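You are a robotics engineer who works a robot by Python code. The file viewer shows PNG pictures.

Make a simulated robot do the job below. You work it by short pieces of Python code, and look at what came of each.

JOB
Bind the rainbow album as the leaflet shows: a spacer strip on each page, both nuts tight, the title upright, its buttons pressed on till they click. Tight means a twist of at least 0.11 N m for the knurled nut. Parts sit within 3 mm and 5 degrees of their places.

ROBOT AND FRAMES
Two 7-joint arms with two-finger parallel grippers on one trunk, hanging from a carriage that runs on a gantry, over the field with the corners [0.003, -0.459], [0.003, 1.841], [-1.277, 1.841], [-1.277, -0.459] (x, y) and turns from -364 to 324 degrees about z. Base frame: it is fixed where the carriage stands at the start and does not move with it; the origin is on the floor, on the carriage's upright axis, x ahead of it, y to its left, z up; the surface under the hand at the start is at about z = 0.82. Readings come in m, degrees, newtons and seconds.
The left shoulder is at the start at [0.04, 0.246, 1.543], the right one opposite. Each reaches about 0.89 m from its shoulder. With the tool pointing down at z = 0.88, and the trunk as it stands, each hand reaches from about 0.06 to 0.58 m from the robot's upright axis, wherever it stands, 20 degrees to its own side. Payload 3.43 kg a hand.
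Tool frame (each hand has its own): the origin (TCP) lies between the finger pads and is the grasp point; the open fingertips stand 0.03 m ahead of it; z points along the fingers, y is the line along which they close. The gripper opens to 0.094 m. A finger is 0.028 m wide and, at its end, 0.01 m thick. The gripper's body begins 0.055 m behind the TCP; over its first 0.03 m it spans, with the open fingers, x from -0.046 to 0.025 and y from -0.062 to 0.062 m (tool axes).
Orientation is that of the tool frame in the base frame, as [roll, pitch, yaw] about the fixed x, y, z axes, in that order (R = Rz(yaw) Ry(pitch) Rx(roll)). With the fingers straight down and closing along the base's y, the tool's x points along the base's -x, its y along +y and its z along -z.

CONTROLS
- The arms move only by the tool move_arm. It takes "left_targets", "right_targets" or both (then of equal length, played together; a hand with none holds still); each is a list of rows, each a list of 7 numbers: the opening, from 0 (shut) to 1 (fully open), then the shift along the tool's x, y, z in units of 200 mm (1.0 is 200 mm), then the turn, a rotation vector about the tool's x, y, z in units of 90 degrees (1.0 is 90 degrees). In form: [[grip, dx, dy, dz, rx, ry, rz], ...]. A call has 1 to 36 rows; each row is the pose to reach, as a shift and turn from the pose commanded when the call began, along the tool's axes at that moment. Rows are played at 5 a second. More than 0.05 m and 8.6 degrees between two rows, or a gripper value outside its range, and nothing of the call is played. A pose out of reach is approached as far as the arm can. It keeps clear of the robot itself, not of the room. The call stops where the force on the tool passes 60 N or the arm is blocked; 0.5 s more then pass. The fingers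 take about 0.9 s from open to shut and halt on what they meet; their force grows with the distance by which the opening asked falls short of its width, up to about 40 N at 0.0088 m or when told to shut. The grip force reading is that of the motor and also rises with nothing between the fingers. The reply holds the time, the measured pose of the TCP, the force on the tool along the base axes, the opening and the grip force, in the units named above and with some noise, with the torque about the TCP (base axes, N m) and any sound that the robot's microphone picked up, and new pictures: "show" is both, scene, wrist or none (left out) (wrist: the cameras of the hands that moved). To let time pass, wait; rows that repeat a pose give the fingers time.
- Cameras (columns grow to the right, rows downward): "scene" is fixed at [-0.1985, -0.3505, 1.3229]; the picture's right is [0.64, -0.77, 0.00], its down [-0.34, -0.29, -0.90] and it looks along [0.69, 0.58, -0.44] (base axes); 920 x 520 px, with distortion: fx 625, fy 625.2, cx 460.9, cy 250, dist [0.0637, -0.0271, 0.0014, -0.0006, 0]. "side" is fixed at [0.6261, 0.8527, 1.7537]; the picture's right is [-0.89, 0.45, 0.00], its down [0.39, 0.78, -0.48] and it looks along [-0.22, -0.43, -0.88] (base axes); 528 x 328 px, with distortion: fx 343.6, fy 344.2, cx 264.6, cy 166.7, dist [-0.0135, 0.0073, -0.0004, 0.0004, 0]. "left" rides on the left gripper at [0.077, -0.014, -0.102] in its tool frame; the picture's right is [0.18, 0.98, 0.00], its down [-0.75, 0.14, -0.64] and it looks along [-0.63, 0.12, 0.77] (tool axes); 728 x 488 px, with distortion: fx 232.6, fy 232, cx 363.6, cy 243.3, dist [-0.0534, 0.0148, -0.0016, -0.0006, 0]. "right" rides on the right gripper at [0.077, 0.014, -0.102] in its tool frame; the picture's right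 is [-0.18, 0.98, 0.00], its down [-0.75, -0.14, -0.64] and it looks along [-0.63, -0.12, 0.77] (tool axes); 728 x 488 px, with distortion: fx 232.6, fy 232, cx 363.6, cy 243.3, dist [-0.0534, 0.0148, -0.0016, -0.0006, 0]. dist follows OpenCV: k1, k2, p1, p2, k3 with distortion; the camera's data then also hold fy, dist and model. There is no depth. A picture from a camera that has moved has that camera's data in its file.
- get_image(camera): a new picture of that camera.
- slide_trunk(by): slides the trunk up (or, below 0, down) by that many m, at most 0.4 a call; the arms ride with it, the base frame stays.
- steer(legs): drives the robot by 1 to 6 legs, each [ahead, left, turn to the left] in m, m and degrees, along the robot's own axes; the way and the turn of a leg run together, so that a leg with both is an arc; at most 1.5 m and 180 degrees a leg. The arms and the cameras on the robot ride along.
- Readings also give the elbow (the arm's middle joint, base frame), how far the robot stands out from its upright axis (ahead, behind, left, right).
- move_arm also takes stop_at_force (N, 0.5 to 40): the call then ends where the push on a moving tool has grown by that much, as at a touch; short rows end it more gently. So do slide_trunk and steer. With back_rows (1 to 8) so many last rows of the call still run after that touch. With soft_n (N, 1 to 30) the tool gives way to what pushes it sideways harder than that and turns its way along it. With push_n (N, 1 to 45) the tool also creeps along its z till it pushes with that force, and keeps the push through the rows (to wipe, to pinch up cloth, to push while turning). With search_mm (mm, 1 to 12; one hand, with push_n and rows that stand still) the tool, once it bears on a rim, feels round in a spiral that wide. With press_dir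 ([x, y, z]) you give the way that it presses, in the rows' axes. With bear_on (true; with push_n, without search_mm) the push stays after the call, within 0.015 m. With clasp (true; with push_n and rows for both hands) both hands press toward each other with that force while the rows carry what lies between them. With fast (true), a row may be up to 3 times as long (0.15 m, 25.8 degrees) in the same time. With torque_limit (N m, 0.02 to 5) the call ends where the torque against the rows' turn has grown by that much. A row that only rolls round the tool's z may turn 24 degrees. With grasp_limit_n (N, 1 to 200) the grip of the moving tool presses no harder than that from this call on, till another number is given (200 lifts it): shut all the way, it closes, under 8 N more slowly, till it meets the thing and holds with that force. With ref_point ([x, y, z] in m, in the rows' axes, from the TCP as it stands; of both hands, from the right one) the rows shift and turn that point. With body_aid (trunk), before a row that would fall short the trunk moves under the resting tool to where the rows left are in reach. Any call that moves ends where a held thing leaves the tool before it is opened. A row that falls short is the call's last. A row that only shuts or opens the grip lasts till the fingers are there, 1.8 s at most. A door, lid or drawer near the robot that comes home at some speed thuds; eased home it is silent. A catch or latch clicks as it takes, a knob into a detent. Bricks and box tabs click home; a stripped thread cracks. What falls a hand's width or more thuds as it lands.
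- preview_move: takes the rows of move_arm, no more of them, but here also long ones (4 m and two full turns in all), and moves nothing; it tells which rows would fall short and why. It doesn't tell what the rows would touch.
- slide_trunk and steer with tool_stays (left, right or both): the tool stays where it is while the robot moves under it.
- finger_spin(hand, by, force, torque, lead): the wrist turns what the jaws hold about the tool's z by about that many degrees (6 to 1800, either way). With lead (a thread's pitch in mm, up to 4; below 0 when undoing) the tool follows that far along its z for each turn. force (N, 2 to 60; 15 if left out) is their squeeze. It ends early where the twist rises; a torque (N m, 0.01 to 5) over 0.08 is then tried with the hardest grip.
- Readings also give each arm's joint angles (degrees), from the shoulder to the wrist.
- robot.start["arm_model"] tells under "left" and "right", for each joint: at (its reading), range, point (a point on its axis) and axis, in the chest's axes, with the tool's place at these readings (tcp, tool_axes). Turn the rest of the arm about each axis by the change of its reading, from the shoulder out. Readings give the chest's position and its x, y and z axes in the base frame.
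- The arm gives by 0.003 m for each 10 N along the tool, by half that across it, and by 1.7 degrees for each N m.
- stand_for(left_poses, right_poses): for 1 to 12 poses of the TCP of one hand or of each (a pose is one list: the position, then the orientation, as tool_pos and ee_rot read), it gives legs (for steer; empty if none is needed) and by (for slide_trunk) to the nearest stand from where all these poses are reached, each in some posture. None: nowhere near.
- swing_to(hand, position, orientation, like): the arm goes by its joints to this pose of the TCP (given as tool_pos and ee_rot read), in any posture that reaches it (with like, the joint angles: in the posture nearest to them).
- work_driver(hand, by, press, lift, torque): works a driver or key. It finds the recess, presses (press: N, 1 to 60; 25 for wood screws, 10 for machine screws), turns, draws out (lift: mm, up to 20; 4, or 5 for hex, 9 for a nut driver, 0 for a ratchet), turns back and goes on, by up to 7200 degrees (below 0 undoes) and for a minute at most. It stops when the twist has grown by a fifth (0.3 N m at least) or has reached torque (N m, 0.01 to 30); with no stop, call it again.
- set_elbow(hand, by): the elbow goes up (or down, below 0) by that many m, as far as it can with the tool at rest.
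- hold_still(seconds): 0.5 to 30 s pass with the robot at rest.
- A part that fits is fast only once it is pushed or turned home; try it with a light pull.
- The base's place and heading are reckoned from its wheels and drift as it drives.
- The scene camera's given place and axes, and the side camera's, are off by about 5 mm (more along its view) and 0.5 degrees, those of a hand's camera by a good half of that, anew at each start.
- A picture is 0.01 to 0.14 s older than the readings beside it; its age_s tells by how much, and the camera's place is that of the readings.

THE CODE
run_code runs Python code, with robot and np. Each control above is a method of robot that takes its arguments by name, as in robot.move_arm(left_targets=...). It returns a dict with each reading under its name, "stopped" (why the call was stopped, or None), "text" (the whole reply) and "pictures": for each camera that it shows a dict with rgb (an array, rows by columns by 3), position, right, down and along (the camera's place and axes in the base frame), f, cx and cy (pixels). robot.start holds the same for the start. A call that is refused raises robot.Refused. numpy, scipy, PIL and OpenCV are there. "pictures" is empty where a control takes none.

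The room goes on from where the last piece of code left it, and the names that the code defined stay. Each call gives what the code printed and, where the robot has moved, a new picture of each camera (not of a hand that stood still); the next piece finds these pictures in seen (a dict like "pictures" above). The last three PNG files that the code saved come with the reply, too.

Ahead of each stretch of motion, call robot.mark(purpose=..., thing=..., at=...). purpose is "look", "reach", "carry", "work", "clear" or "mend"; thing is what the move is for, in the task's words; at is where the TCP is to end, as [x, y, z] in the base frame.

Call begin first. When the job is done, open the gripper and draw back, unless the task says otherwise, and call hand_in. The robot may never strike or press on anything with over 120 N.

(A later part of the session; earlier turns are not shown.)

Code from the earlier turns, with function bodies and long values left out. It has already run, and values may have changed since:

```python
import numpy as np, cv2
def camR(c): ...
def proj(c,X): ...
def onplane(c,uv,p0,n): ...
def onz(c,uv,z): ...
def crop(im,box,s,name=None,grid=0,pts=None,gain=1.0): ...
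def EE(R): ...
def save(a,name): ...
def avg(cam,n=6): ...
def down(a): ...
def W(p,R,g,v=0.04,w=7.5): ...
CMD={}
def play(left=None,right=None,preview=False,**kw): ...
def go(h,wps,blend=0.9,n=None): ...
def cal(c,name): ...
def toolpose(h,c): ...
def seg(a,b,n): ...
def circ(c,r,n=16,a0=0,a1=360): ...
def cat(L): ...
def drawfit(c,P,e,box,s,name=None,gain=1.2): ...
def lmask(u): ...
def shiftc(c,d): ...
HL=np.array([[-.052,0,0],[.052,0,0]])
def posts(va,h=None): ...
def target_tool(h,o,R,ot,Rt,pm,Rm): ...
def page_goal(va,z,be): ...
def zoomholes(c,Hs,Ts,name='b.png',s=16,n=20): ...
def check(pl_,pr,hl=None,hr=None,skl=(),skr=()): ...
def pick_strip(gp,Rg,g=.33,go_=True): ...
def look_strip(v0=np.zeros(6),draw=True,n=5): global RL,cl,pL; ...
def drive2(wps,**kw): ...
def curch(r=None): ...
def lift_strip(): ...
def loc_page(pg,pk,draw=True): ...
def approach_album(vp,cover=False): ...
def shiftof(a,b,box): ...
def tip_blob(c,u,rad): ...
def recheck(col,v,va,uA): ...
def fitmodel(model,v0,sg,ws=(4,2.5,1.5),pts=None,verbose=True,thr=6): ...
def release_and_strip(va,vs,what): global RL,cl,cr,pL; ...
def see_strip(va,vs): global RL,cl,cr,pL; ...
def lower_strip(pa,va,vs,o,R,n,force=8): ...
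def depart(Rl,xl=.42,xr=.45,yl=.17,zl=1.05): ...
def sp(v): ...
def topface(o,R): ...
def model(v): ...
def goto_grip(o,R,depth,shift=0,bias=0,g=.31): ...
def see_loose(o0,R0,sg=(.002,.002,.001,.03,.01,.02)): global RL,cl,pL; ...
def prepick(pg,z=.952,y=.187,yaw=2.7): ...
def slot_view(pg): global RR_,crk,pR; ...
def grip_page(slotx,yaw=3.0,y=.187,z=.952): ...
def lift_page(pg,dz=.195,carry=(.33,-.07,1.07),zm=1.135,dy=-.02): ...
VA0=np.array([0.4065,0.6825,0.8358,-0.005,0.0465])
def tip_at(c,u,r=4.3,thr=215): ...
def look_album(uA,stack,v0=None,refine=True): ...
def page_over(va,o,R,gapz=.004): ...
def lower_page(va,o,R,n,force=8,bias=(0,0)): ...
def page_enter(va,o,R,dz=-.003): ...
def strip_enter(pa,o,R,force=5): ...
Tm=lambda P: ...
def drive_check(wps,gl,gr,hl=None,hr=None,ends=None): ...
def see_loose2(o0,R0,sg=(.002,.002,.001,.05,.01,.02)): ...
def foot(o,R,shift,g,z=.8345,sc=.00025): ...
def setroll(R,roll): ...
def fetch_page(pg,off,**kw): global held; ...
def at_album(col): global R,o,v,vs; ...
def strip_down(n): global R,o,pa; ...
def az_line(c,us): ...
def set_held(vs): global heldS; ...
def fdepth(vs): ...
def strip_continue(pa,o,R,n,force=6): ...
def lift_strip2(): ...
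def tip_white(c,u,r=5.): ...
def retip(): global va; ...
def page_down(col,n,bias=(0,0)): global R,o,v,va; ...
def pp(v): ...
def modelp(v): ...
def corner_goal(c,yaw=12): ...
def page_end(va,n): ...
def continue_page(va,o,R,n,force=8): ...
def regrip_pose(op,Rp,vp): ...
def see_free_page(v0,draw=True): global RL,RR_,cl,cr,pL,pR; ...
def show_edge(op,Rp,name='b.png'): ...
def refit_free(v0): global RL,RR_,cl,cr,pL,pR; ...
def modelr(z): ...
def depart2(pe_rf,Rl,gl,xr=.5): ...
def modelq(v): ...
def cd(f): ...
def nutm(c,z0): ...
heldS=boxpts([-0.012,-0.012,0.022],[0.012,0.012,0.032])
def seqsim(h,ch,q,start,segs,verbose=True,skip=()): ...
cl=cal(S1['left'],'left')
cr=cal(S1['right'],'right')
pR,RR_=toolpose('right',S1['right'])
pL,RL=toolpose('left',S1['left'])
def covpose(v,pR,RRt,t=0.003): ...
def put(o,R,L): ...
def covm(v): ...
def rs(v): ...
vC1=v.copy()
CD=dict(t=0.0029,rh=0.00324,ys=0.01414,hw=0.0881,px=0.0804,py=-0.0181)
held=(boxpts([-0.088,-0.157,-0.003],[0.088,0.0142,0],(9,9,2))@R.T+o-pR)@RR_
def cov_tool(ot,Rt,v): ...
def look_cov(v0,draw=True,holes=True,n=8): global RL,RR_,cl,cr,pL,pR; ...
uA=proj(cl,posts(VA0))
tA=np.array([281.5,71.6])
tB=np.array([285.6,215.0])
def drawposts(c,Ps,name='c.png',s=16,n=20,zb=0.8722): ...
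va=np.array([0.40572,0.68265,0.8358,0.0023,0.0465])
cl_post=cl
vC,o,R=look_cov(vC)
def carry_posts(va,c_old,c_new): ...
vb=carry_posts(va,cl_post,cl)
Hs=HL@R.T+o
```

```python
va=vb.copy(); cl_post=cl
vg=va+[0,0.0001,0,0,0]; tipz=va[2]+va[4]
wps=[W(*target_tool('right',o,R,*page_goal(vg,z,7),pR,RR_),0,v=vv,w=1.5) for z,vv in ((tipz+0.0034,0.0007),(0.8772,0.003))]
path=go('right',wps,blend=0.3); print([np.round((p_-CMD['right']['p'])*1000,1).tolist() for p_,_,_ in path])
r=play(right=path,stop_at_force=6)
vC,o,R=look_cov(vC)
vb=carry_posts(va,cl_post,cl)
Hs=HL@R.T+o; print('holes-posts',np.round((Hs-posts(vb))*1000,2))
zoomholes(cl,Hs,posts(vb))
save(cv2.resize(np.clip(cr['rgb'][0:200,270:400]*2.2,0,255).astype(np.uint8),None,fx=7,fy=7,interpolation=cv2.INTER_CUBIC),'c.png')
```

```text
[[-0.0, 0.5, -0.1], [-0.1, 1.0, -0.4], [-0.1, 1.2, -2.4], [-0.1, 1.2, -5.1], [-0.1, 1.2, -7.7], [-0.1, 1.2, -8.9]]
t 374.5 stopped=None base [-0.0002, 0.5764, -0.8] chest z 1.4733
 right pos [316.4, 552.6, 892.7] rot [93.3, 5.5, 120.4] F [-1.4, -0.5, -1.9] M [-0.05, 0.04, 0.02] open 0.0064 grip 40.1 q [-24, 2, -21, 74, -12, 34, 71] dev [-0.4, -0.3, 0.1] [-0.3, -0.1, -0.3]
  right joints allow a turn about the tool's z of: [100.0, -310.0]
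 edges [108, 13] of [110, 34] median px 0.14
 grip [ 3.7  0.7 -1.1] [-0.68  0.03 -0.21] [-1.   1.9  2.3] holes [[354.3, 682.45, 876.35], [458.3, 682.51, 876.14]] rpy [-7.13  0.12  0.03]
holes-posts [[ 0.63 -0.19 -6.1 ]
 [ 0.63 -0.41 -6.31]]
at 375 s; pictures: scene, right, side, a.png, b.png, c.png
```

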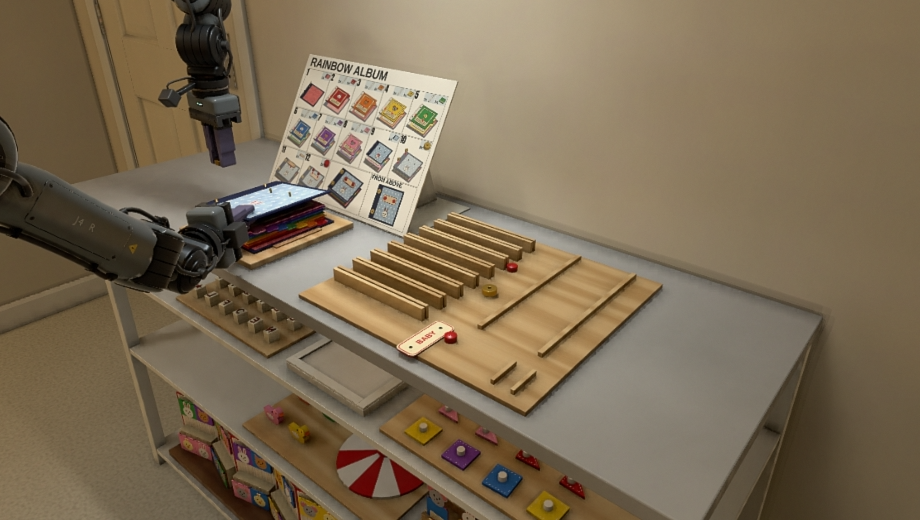

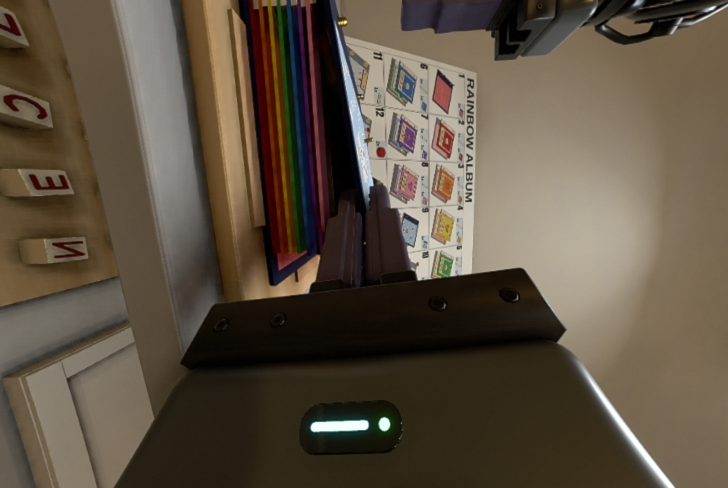

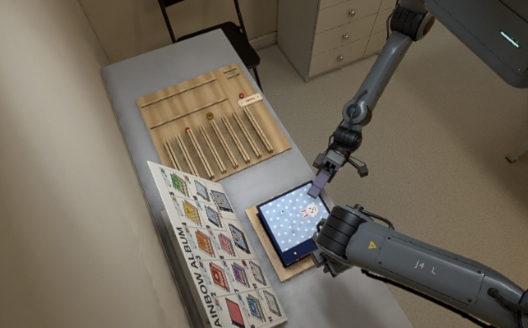

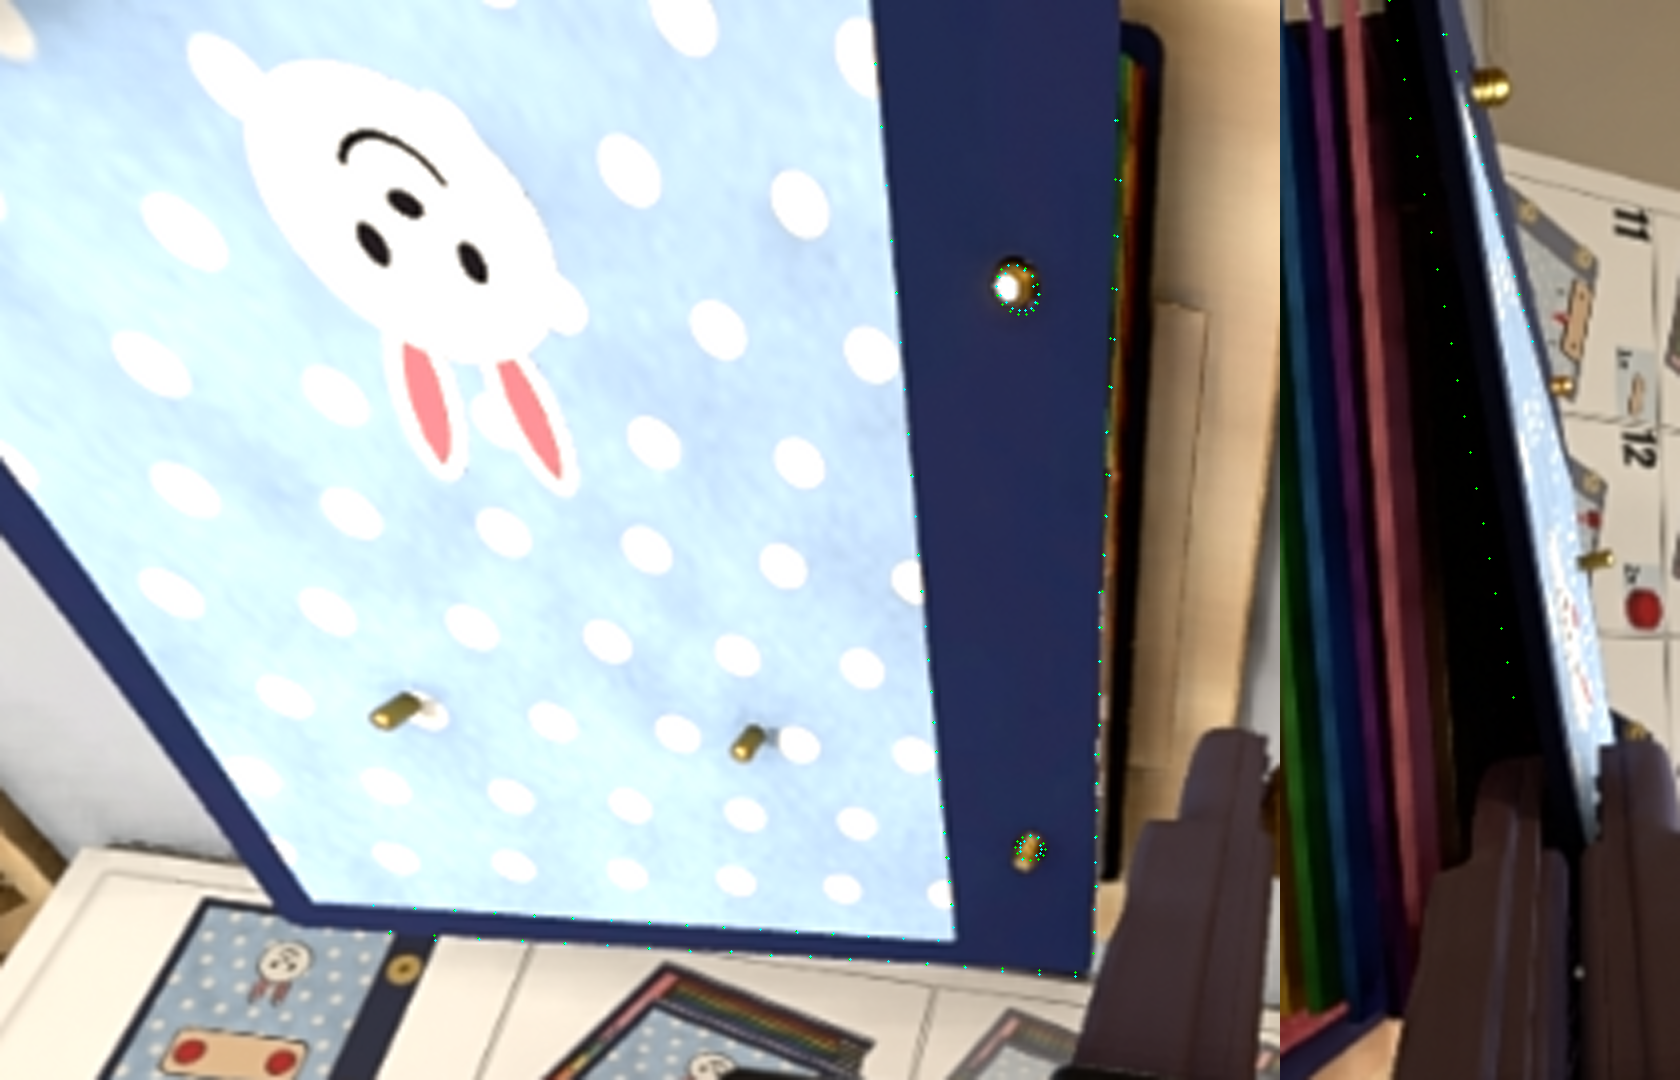

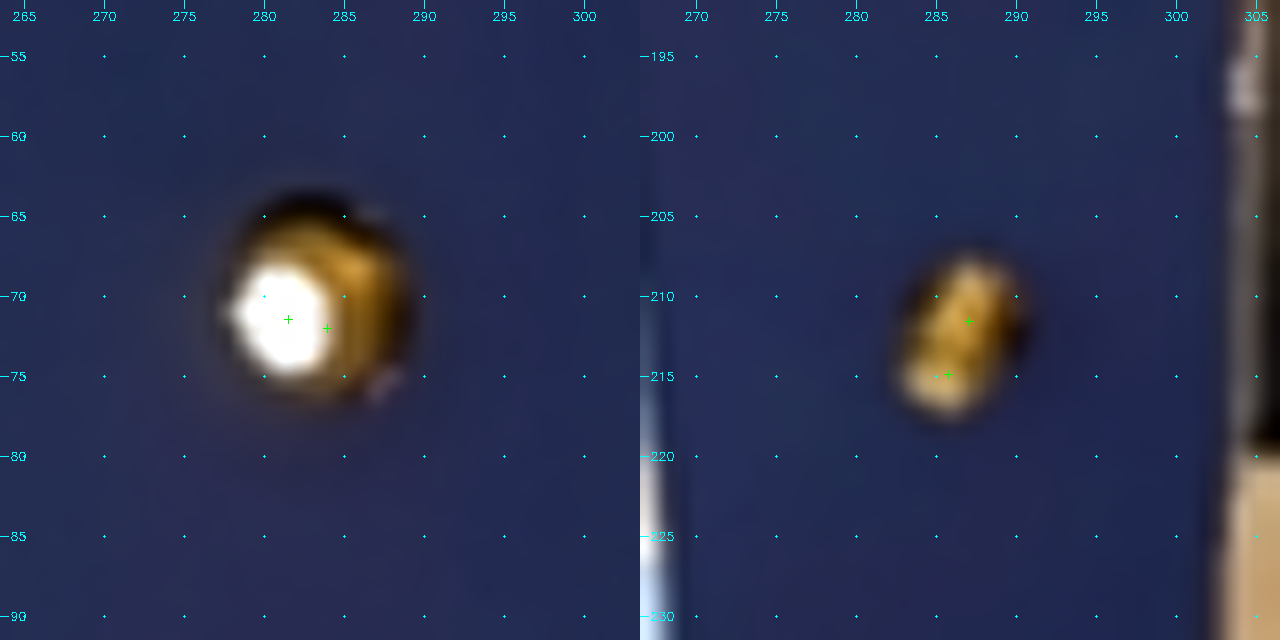

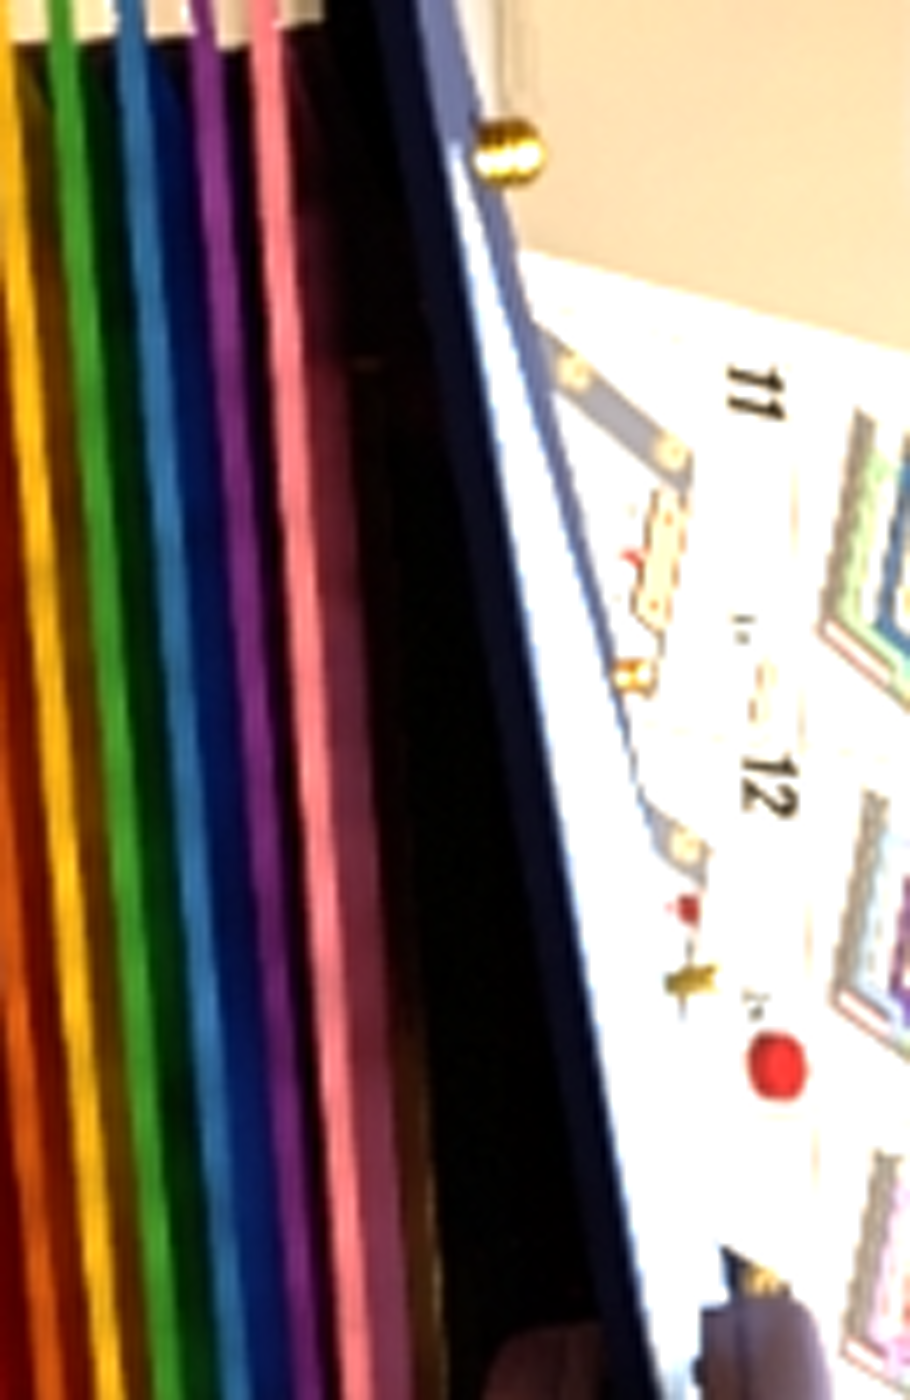

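```python
va=vb.copy()
def nut_in_hand(h='left',v0=(0,0,0.0218),c=None,draw=True,zs=0.0004):
    c=c or (cl if h=='left' else cr); p_,R_=(pL,RL) if h=='left' else (pR,RR_)
    def m(v):
        L=cat([circ([v[0],v[1],v[2]+0.0006],0.0121,11,125,235),circ([v[0],v[1],v[2]+0.0093],0.0121,11,-50,50),circ([v[0],v[1],v[2]],0.00281,16)])
        return [(c,*put(p_,R_,L),None)]
    v,E=fitmodel(m,v0,[0.002,0.002,zs],ws=(2.5,1.5,1.2),thr=3)
    u=np.round(proj(c,p_+R_@v)[0]).astype(int)
    if draw: drawfit(c,m(v)[0][1],E[0],(u[0]-35,u[1]-35,u[0]+35,u[1]+30),12,'c.png',gain=1.5)
    print(' nut top centre in tool',np.round(v*1000,2)); return v
nT=nut_in_hand()
A=posts(va)[0]; print(A)
Rn=down(180); nb=nT+[0,0,0.00985]
pt=A+[0,0,0.027]-Rn@nb+(CMD['left']['p']-pL)
pl_=go('left',[W(pt,Rn,0,v=0.025)],blend=0.7)
print(pt,len(pl_))
if check(pl_,None,heldS,held):
    robot.mark(purpose='carry',thing='first knurled nut',at=[float(A[0]),float(A[1]),0.913])
    r=play(left=pl_)
    S={k:avg(k,10) for k in ('left','right')}
    cl=cal(S['left'],'left'); cr=cal(S['right'],'right'); pR,RR_=toolpose('right',S['right']); pL,RL=toolpose('left',S['left'])
    u=proj(cl,A)[0]; print(u,pL)
    x0,y0=np.round(u).astype(int)
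    save(crop(cl['rgb'],(x0-35,y0-25,x0+35,y0+55),14,grid=5,pts=[u],gain=1.3),'a.png')
    u2=proj(cr,A)[0]; print(u2)
    save(crop(cr['rgb'],(310,0,440,90),10,grid=10,pts=[u2,proj(cr,pL+RL@nb)[0]],gain=1.3),'b.png')
```

```text
edges [38] of [38] median px 0.18
 nut top centre in tool [-0.25 -0.18 22.2 ]
[0.3537 0.6826 0.8824]
[0.3511 0.6815 0.9409] 5
left     5 err 0@0 lim 14@3 arm 202leaf@0 body 157leaf@0 fin 72album@4 held 70album@4 [60, 27, -102, 98, -67, -30, 158] [0.32 0.95 1.31]
gap 29 every row is in reach
t 375.9 stopped=None base [-0.0002, 0.5764, -0.8] chest z 1.4734
 left pos [352.3, 681.5, 942.7] rot [180.0, 0.0, 179.8] F [-0.8, -0.8, 0.4] M [-0.02, 0.01, -0.03] open 0.0229 grip 15.6 q [63, 27, -106, 98, -65, -28, 160] dev [1.2, 0.0, 1.8] [0.0, -0.0, -0.2]
  left joints allow a turn about the tool's z of: [350.0, -20.0]
[363.7573 185.1716] [0.3513 0.6822 0.9423]
[347.0848  22.5358]
at 376 s; pictures: scene, left, side, c.png, a.png, b.png
```

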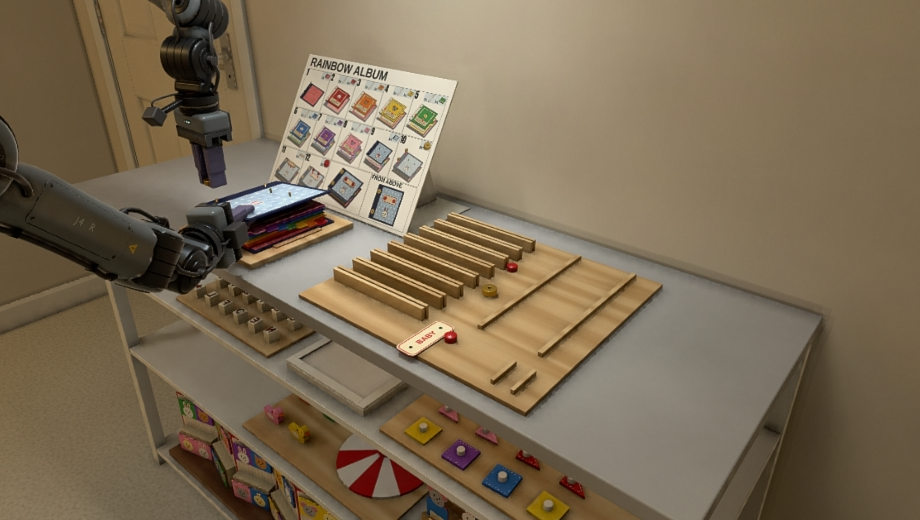

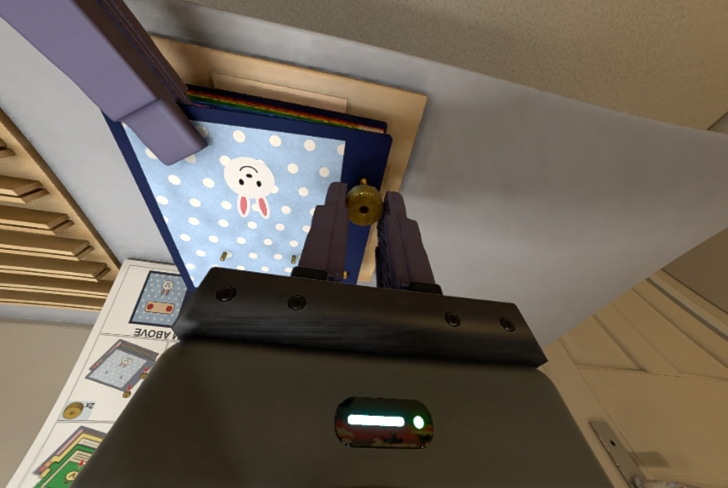

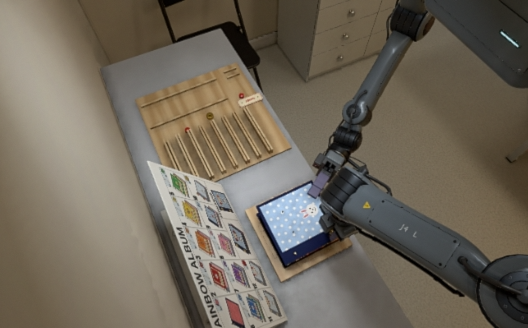

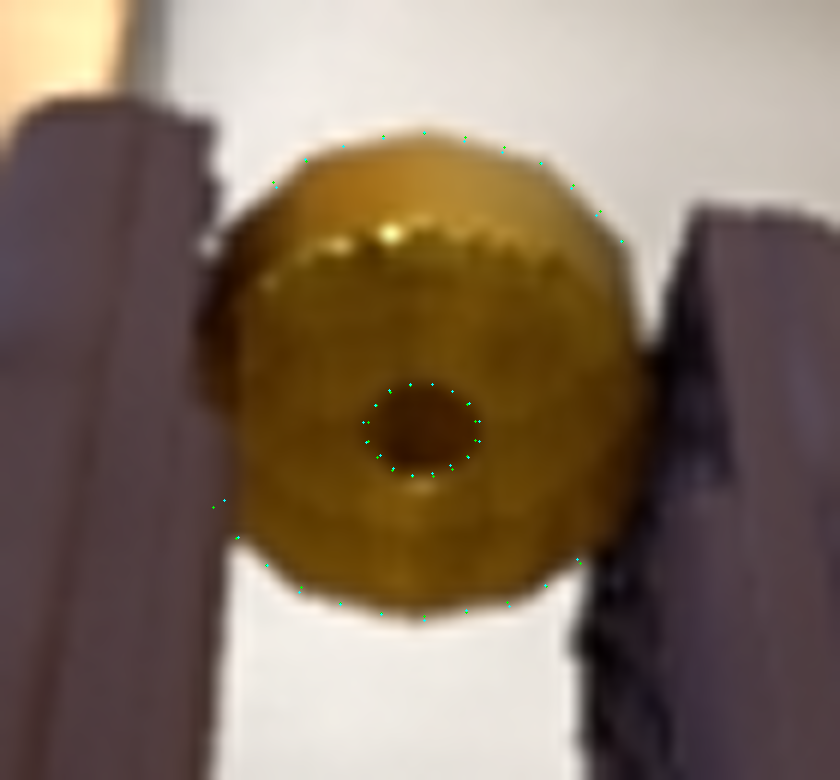

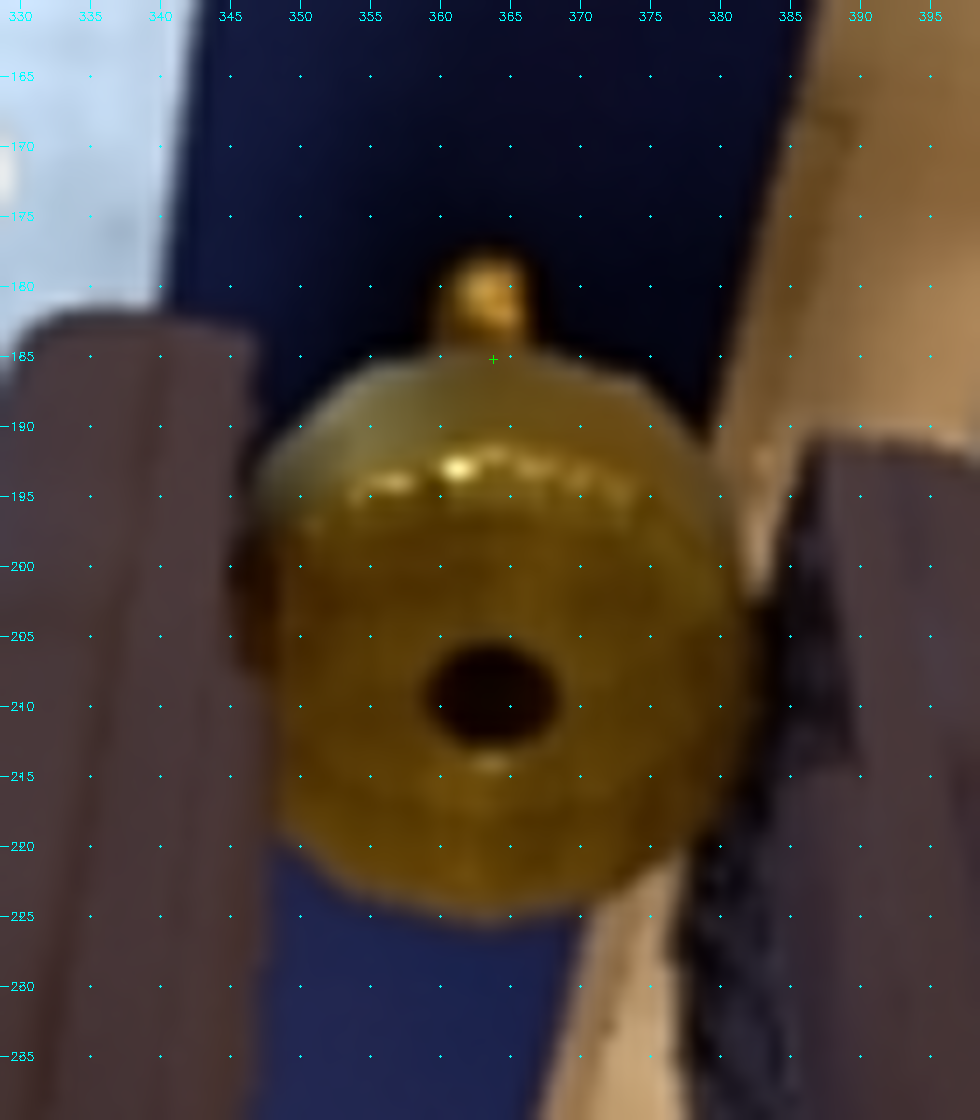

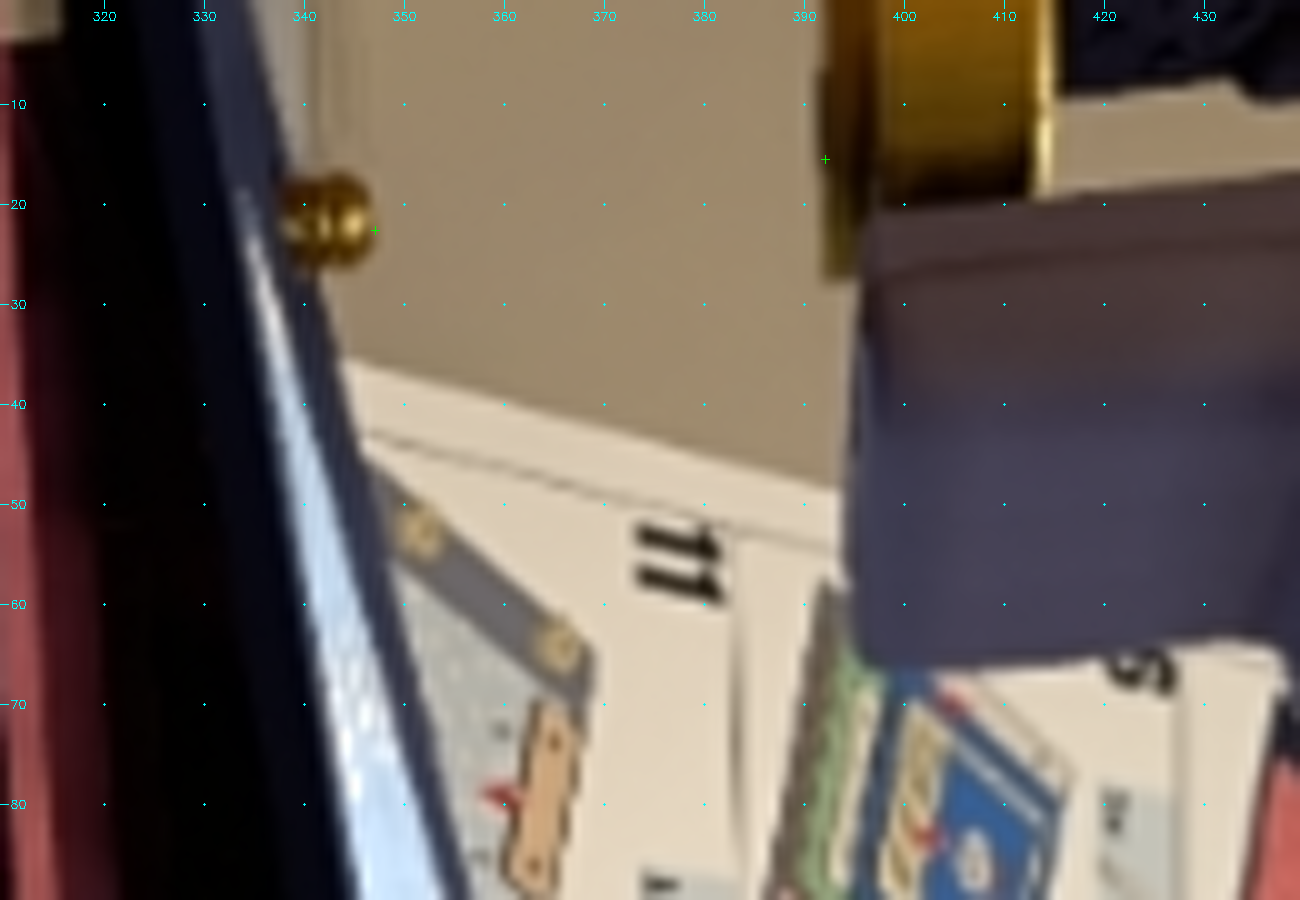

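```python
def nutpts(v,c,p_,R_):
    # v: top centre (tool), disc radius, disc thickness, collar radius, total height
    x,y,z,rd,td,rc,ht=v
    d=R_.T@(c['position']-p_)-[x,y,z]; a=np.degrees(np.arctan2(d[1],d[0])); e=np.radians(a+90); n=np.array([np.cos(e),np.sin(e),0]); C=np.array([x,y,z])
    return dict(top=circ(C,rd,9,a-40,a+40),dbot=circ(C+[0,0,td],rd,9,a-40,a+40),cbot=circ(C+[0,0,ht],rc,9,a-50,a+50),
                c1=seg(C+n*rc+[0,0,td+0.0008],C+n*rc+[0,0,ht-0.0005],4),c2=seg(C-n*rc+[0,0,td+0.0008],C-n*rc+[0,0,ht-0.0005],4),
                d1=seg(C+n*rd+[0,0,0.001],C+n*rd+[0,0,td-0.001],5),d2=seg(C-n*rd+[0,0,0.001],C-n*rd+[0,0,td-0.001],5))
def along_ray(nT,z):
    cpos=RL.T@(cl['position']-pL); return cpos+(nT-cpos)*(z-cpos[2])/(nT[2]-cpos[2])
nT2=along_ray(nT,0.0187); print(nT2)
vn=np.r_[nT2,0.0119,0.010,0.007,0.013]
D=nutpts(vn,cr,pL,RL); P=put(pL,RL,cat(list(D.values())))[0]
tipP=np.vstack([circ(A,0.0025,16)[0],circ(A-[0,0,0.006],0.0025,16)[0]])
drawfit(cr,np.vstack([P,tipP]),None,(325,0,435,60),13,'b.png',gain=1.4)
fing=put(pL,RL,cat([seg([-0.014,s*0.0119,0.03],[0.014,s*0.0119,0.03],8) for s in (1,-1)]))[0]
drawfit(cr,fing,None,(370,0,440,80),10,'c.png',gain=1.6)
drawfit(cl,np.vstack([circ(A,0.0025,16)[0],circ(A-[0,0,0.006],0.0025,16)[0],circ(A-[0,0,0.006],0.00325,24)[0]]),None,(348,168,380,194),30,'a.png',gain=2.5)
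```

```text
[ 0.0019 -0.0006  0.0187]
at 376 s; pictures: b.png, c.png, a.png
```

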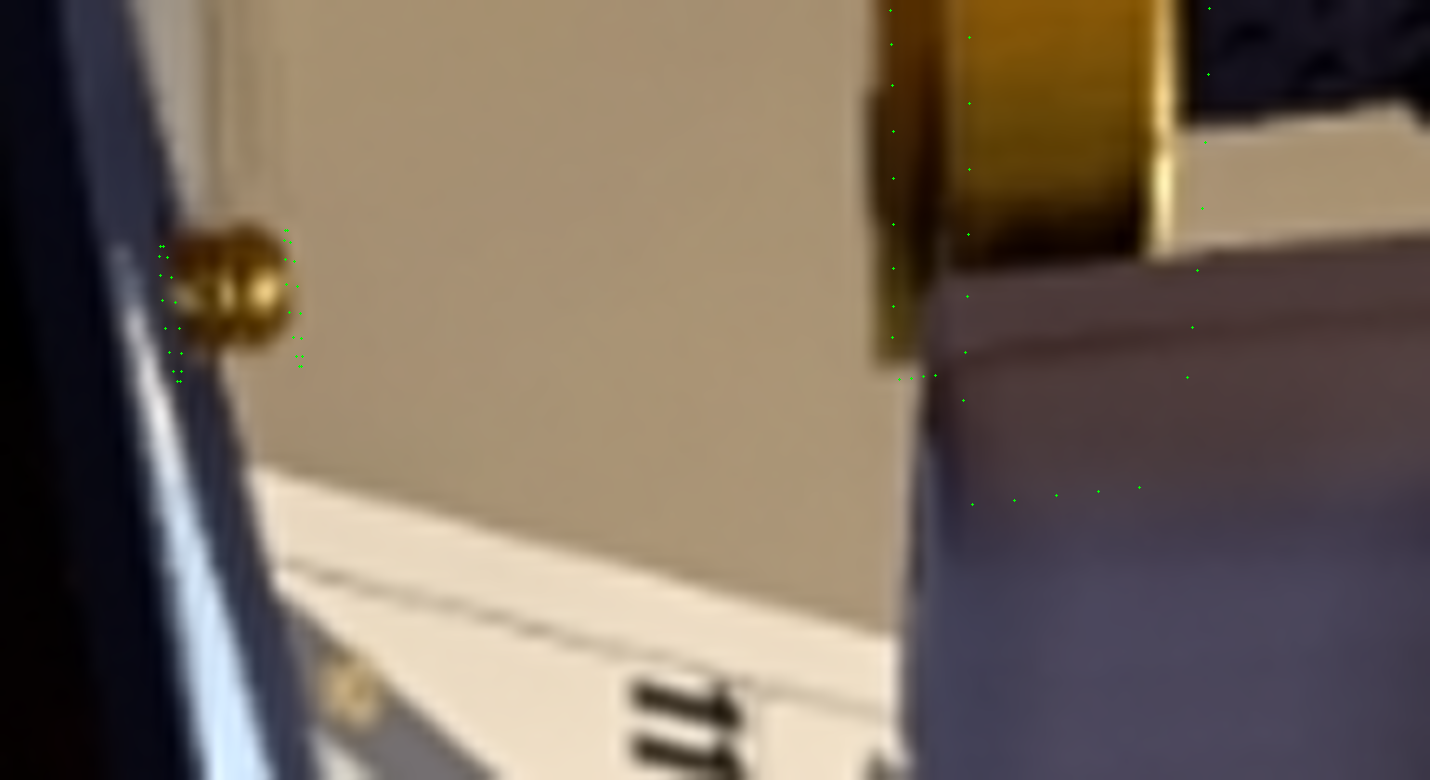

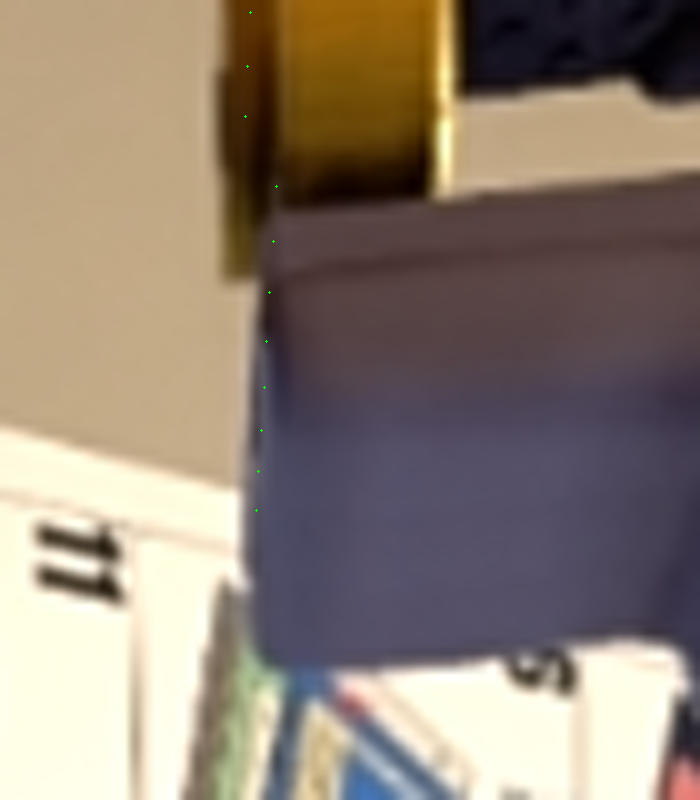

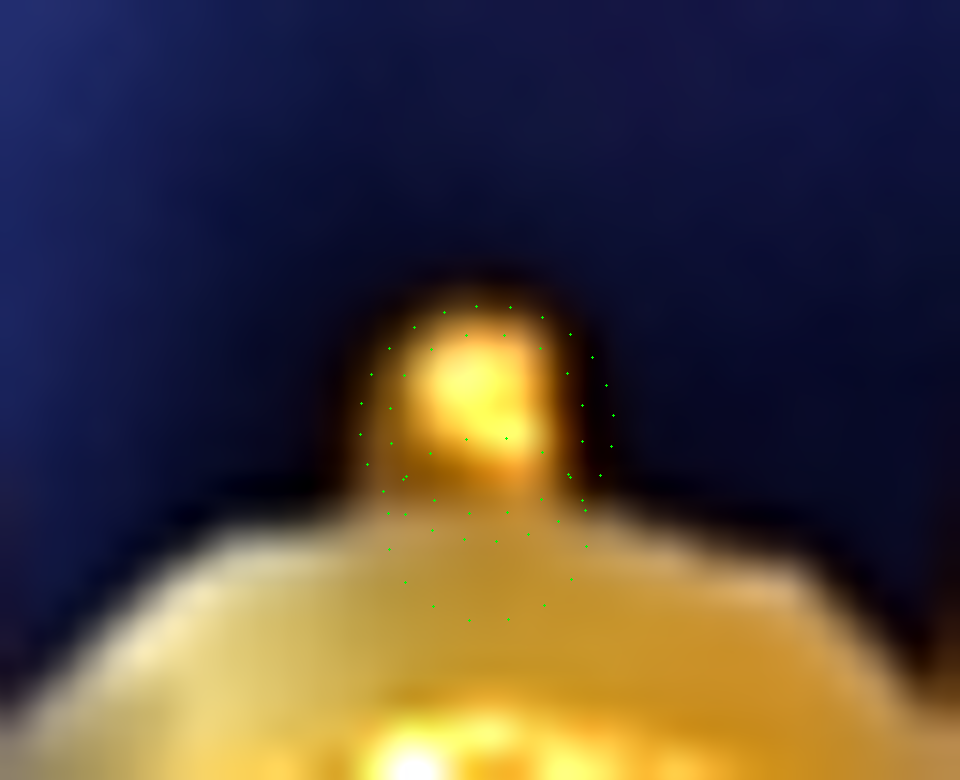

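```python
nT2=along_ray(nT,0.0195); vn=np.r_[nT2,0.0119,0.0098,0.007,0.0128]; nb=nT2+[0,0,0.0128]
A1=np.array([0.3531,0.6821,0.8823])
cur=pL+RL@nb; d_=A1+[0,0,0.003]-cur; print(d_)
p1=CMD['left']['p']+d_
r=play(left=go('left',[W(p1+[0,0,0.006],Rn,0,v=0.012),W(p1,Rn,0,v=0.005)],blend=0.3))
def both(n=10):
    global cl,cr,pR,RR_,pL,RL
    S={k:avg(k,n) for k in ('left','right')}
    cl=cal(S['left'],'left'); cr=cal(S['right'],'right'); pR,RR_=toolpose('right',S['right']); pL,RL=toolpose('left',S['left'])
both()
print(pL+RL@nb-A1)
D=nutpts(vn,cr,pL,RL); P=put(pL,RL,cat(list(D.values())))[0]
drawfit(cr,np.vstack([P,tipP]),None,(325,0,395,60),16,'b.png',gain=1.5)
save(crop(cr['rgb'],(330,0,380,50),22,grid=5,gain=1.8),'a.png')
```

```text
[ 0.0031  0.0003 -0.0247]
t 377.7 stopped=None base [-0.0002, 0.5764, -0.8] chest z 1.4735
 left pos [352.8, 682.6, 918.5] rot [180.0, 0.1, 179.9] F [0.4, 1.0, -1.5] M [0.01, -0.02, 0.01] open 0.0229 grip 15.8 q [61, 26, -106, 94, -62, -28, 156] dev [-1.4, 0.8, 2.4] [-0.0, -0.1, -0.1]
  left joints allow a turn about the tool's z of: [350.0, -20.0]
[-0.0024 -0.0004  0.0033]
at 378 s; pictures: scene, left, side, b.png, a.png
```

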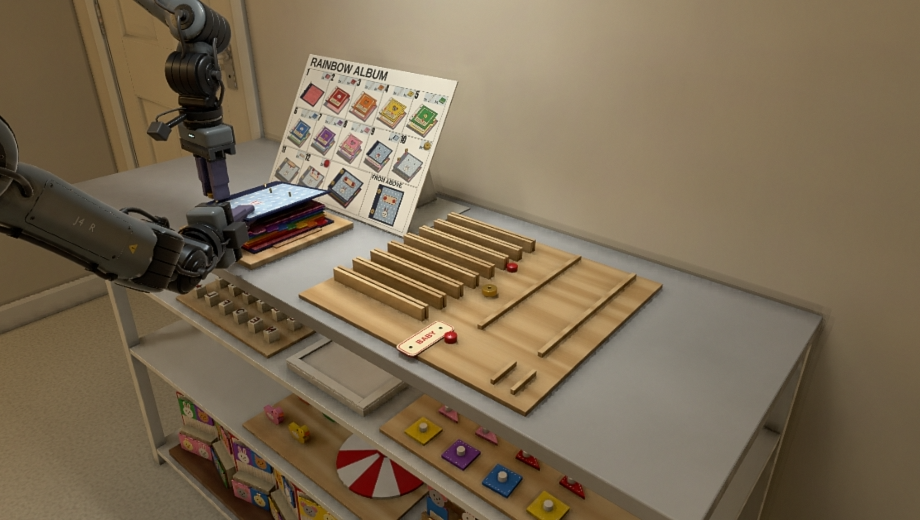

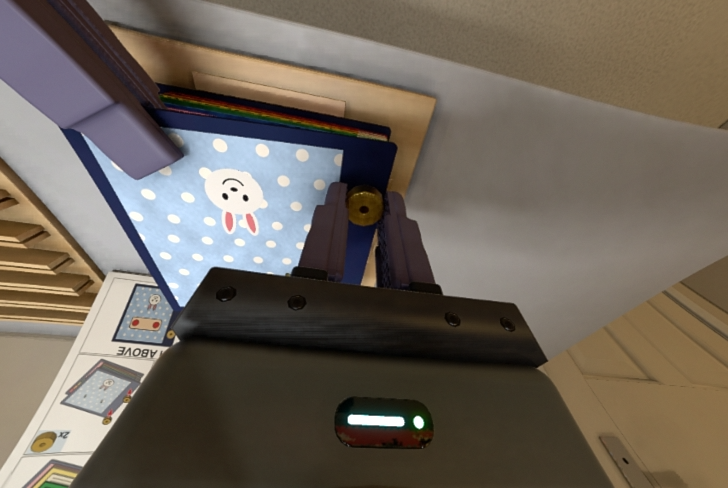

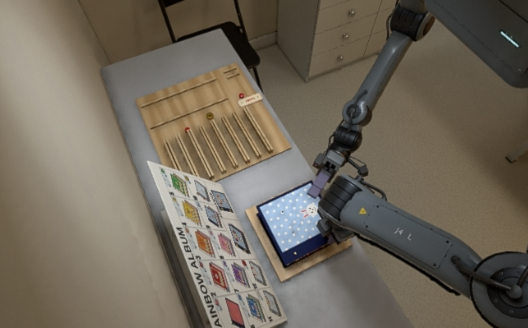

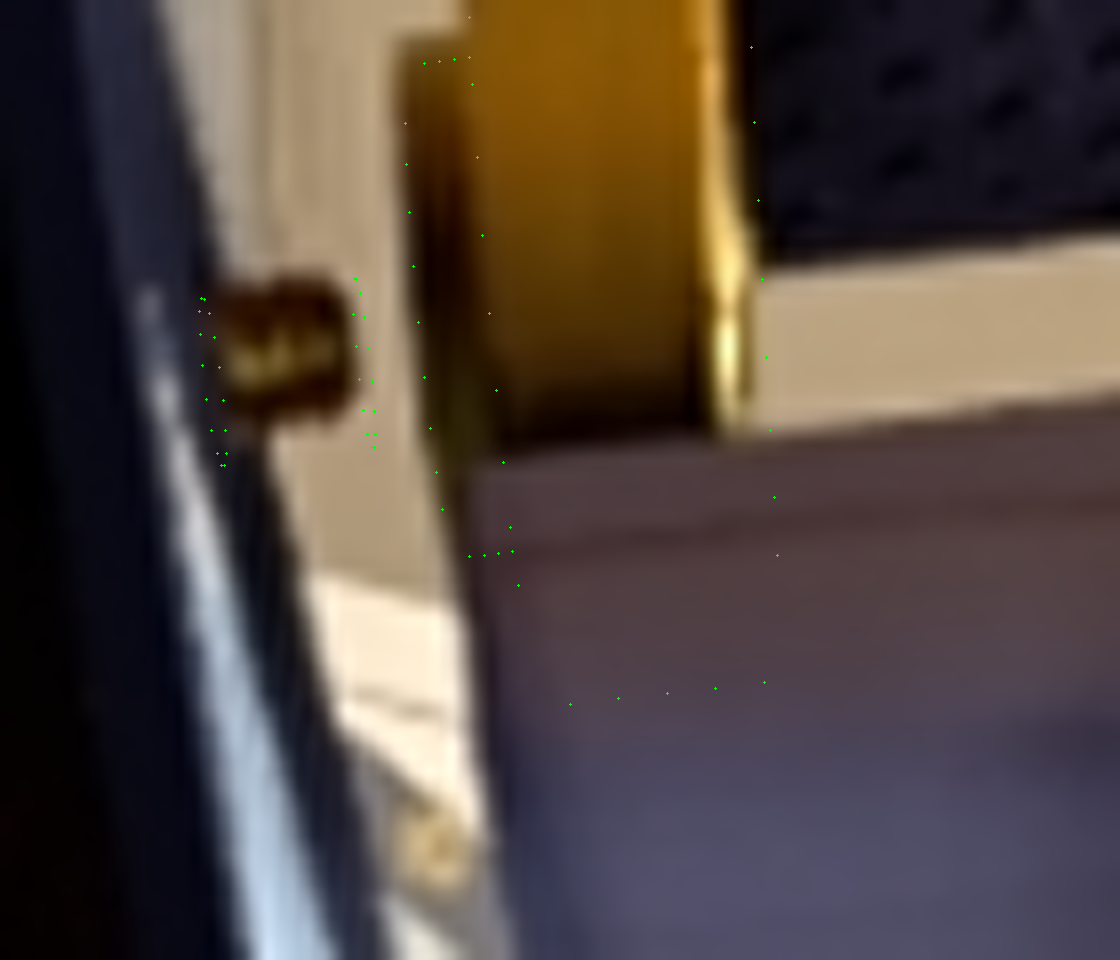

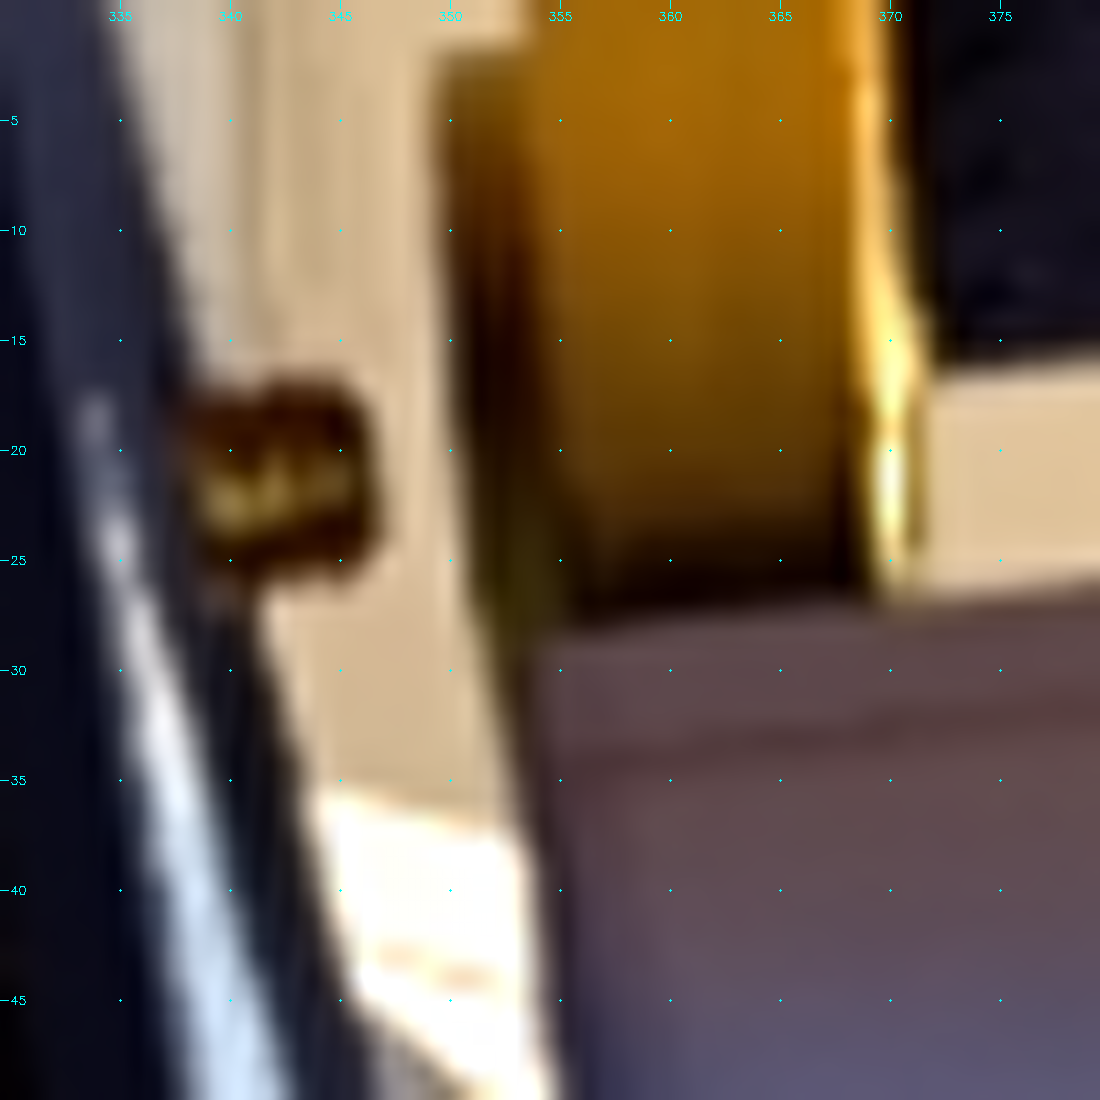

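```python
p1=CMD['left']['p']+[0.0025,0.0003,-0.0012]
r=play(left=go('left',[W(p1,Rn,0,v=0.002)],blend=0.3))
both()
print(pL+RL@nb-A1)
D=nutpts(vn,cr,pL,RL); P=put(pL,RL,cat(list(D.values())))[0]
drawfit(cr,np.vstack([P,tipP]),None,(325,0,395,60),16,'b.png',gain=1.5)
save(crop(cr['rgb'],(330,0,380,50),22,grid=5,gain=1.8),'a.png')
```

```text
t 378.4 stopped=None base [-0.0002, 0.5764, -0.8] chest z 1.4735
 left pos [354.7, 681.7, 916.4] rot [180.0, 0.0, 179.9] F [-0.5, 0.3, -0.5] M [-0.05, -0.01, -0.02] open 0.0229 grip 15.7 q [61, 25, -106, 93, -62, -28, 156] dev [-2.0, -0.4, 1.5] [0.0, -0.0, -0.1]
  left joints allow a turn about the tool's z of: [350.0, -20.0]
[ 0.0016 -0.0002  0.0007]
at 378 s; pictures: scene, side, b.png, a.png
```

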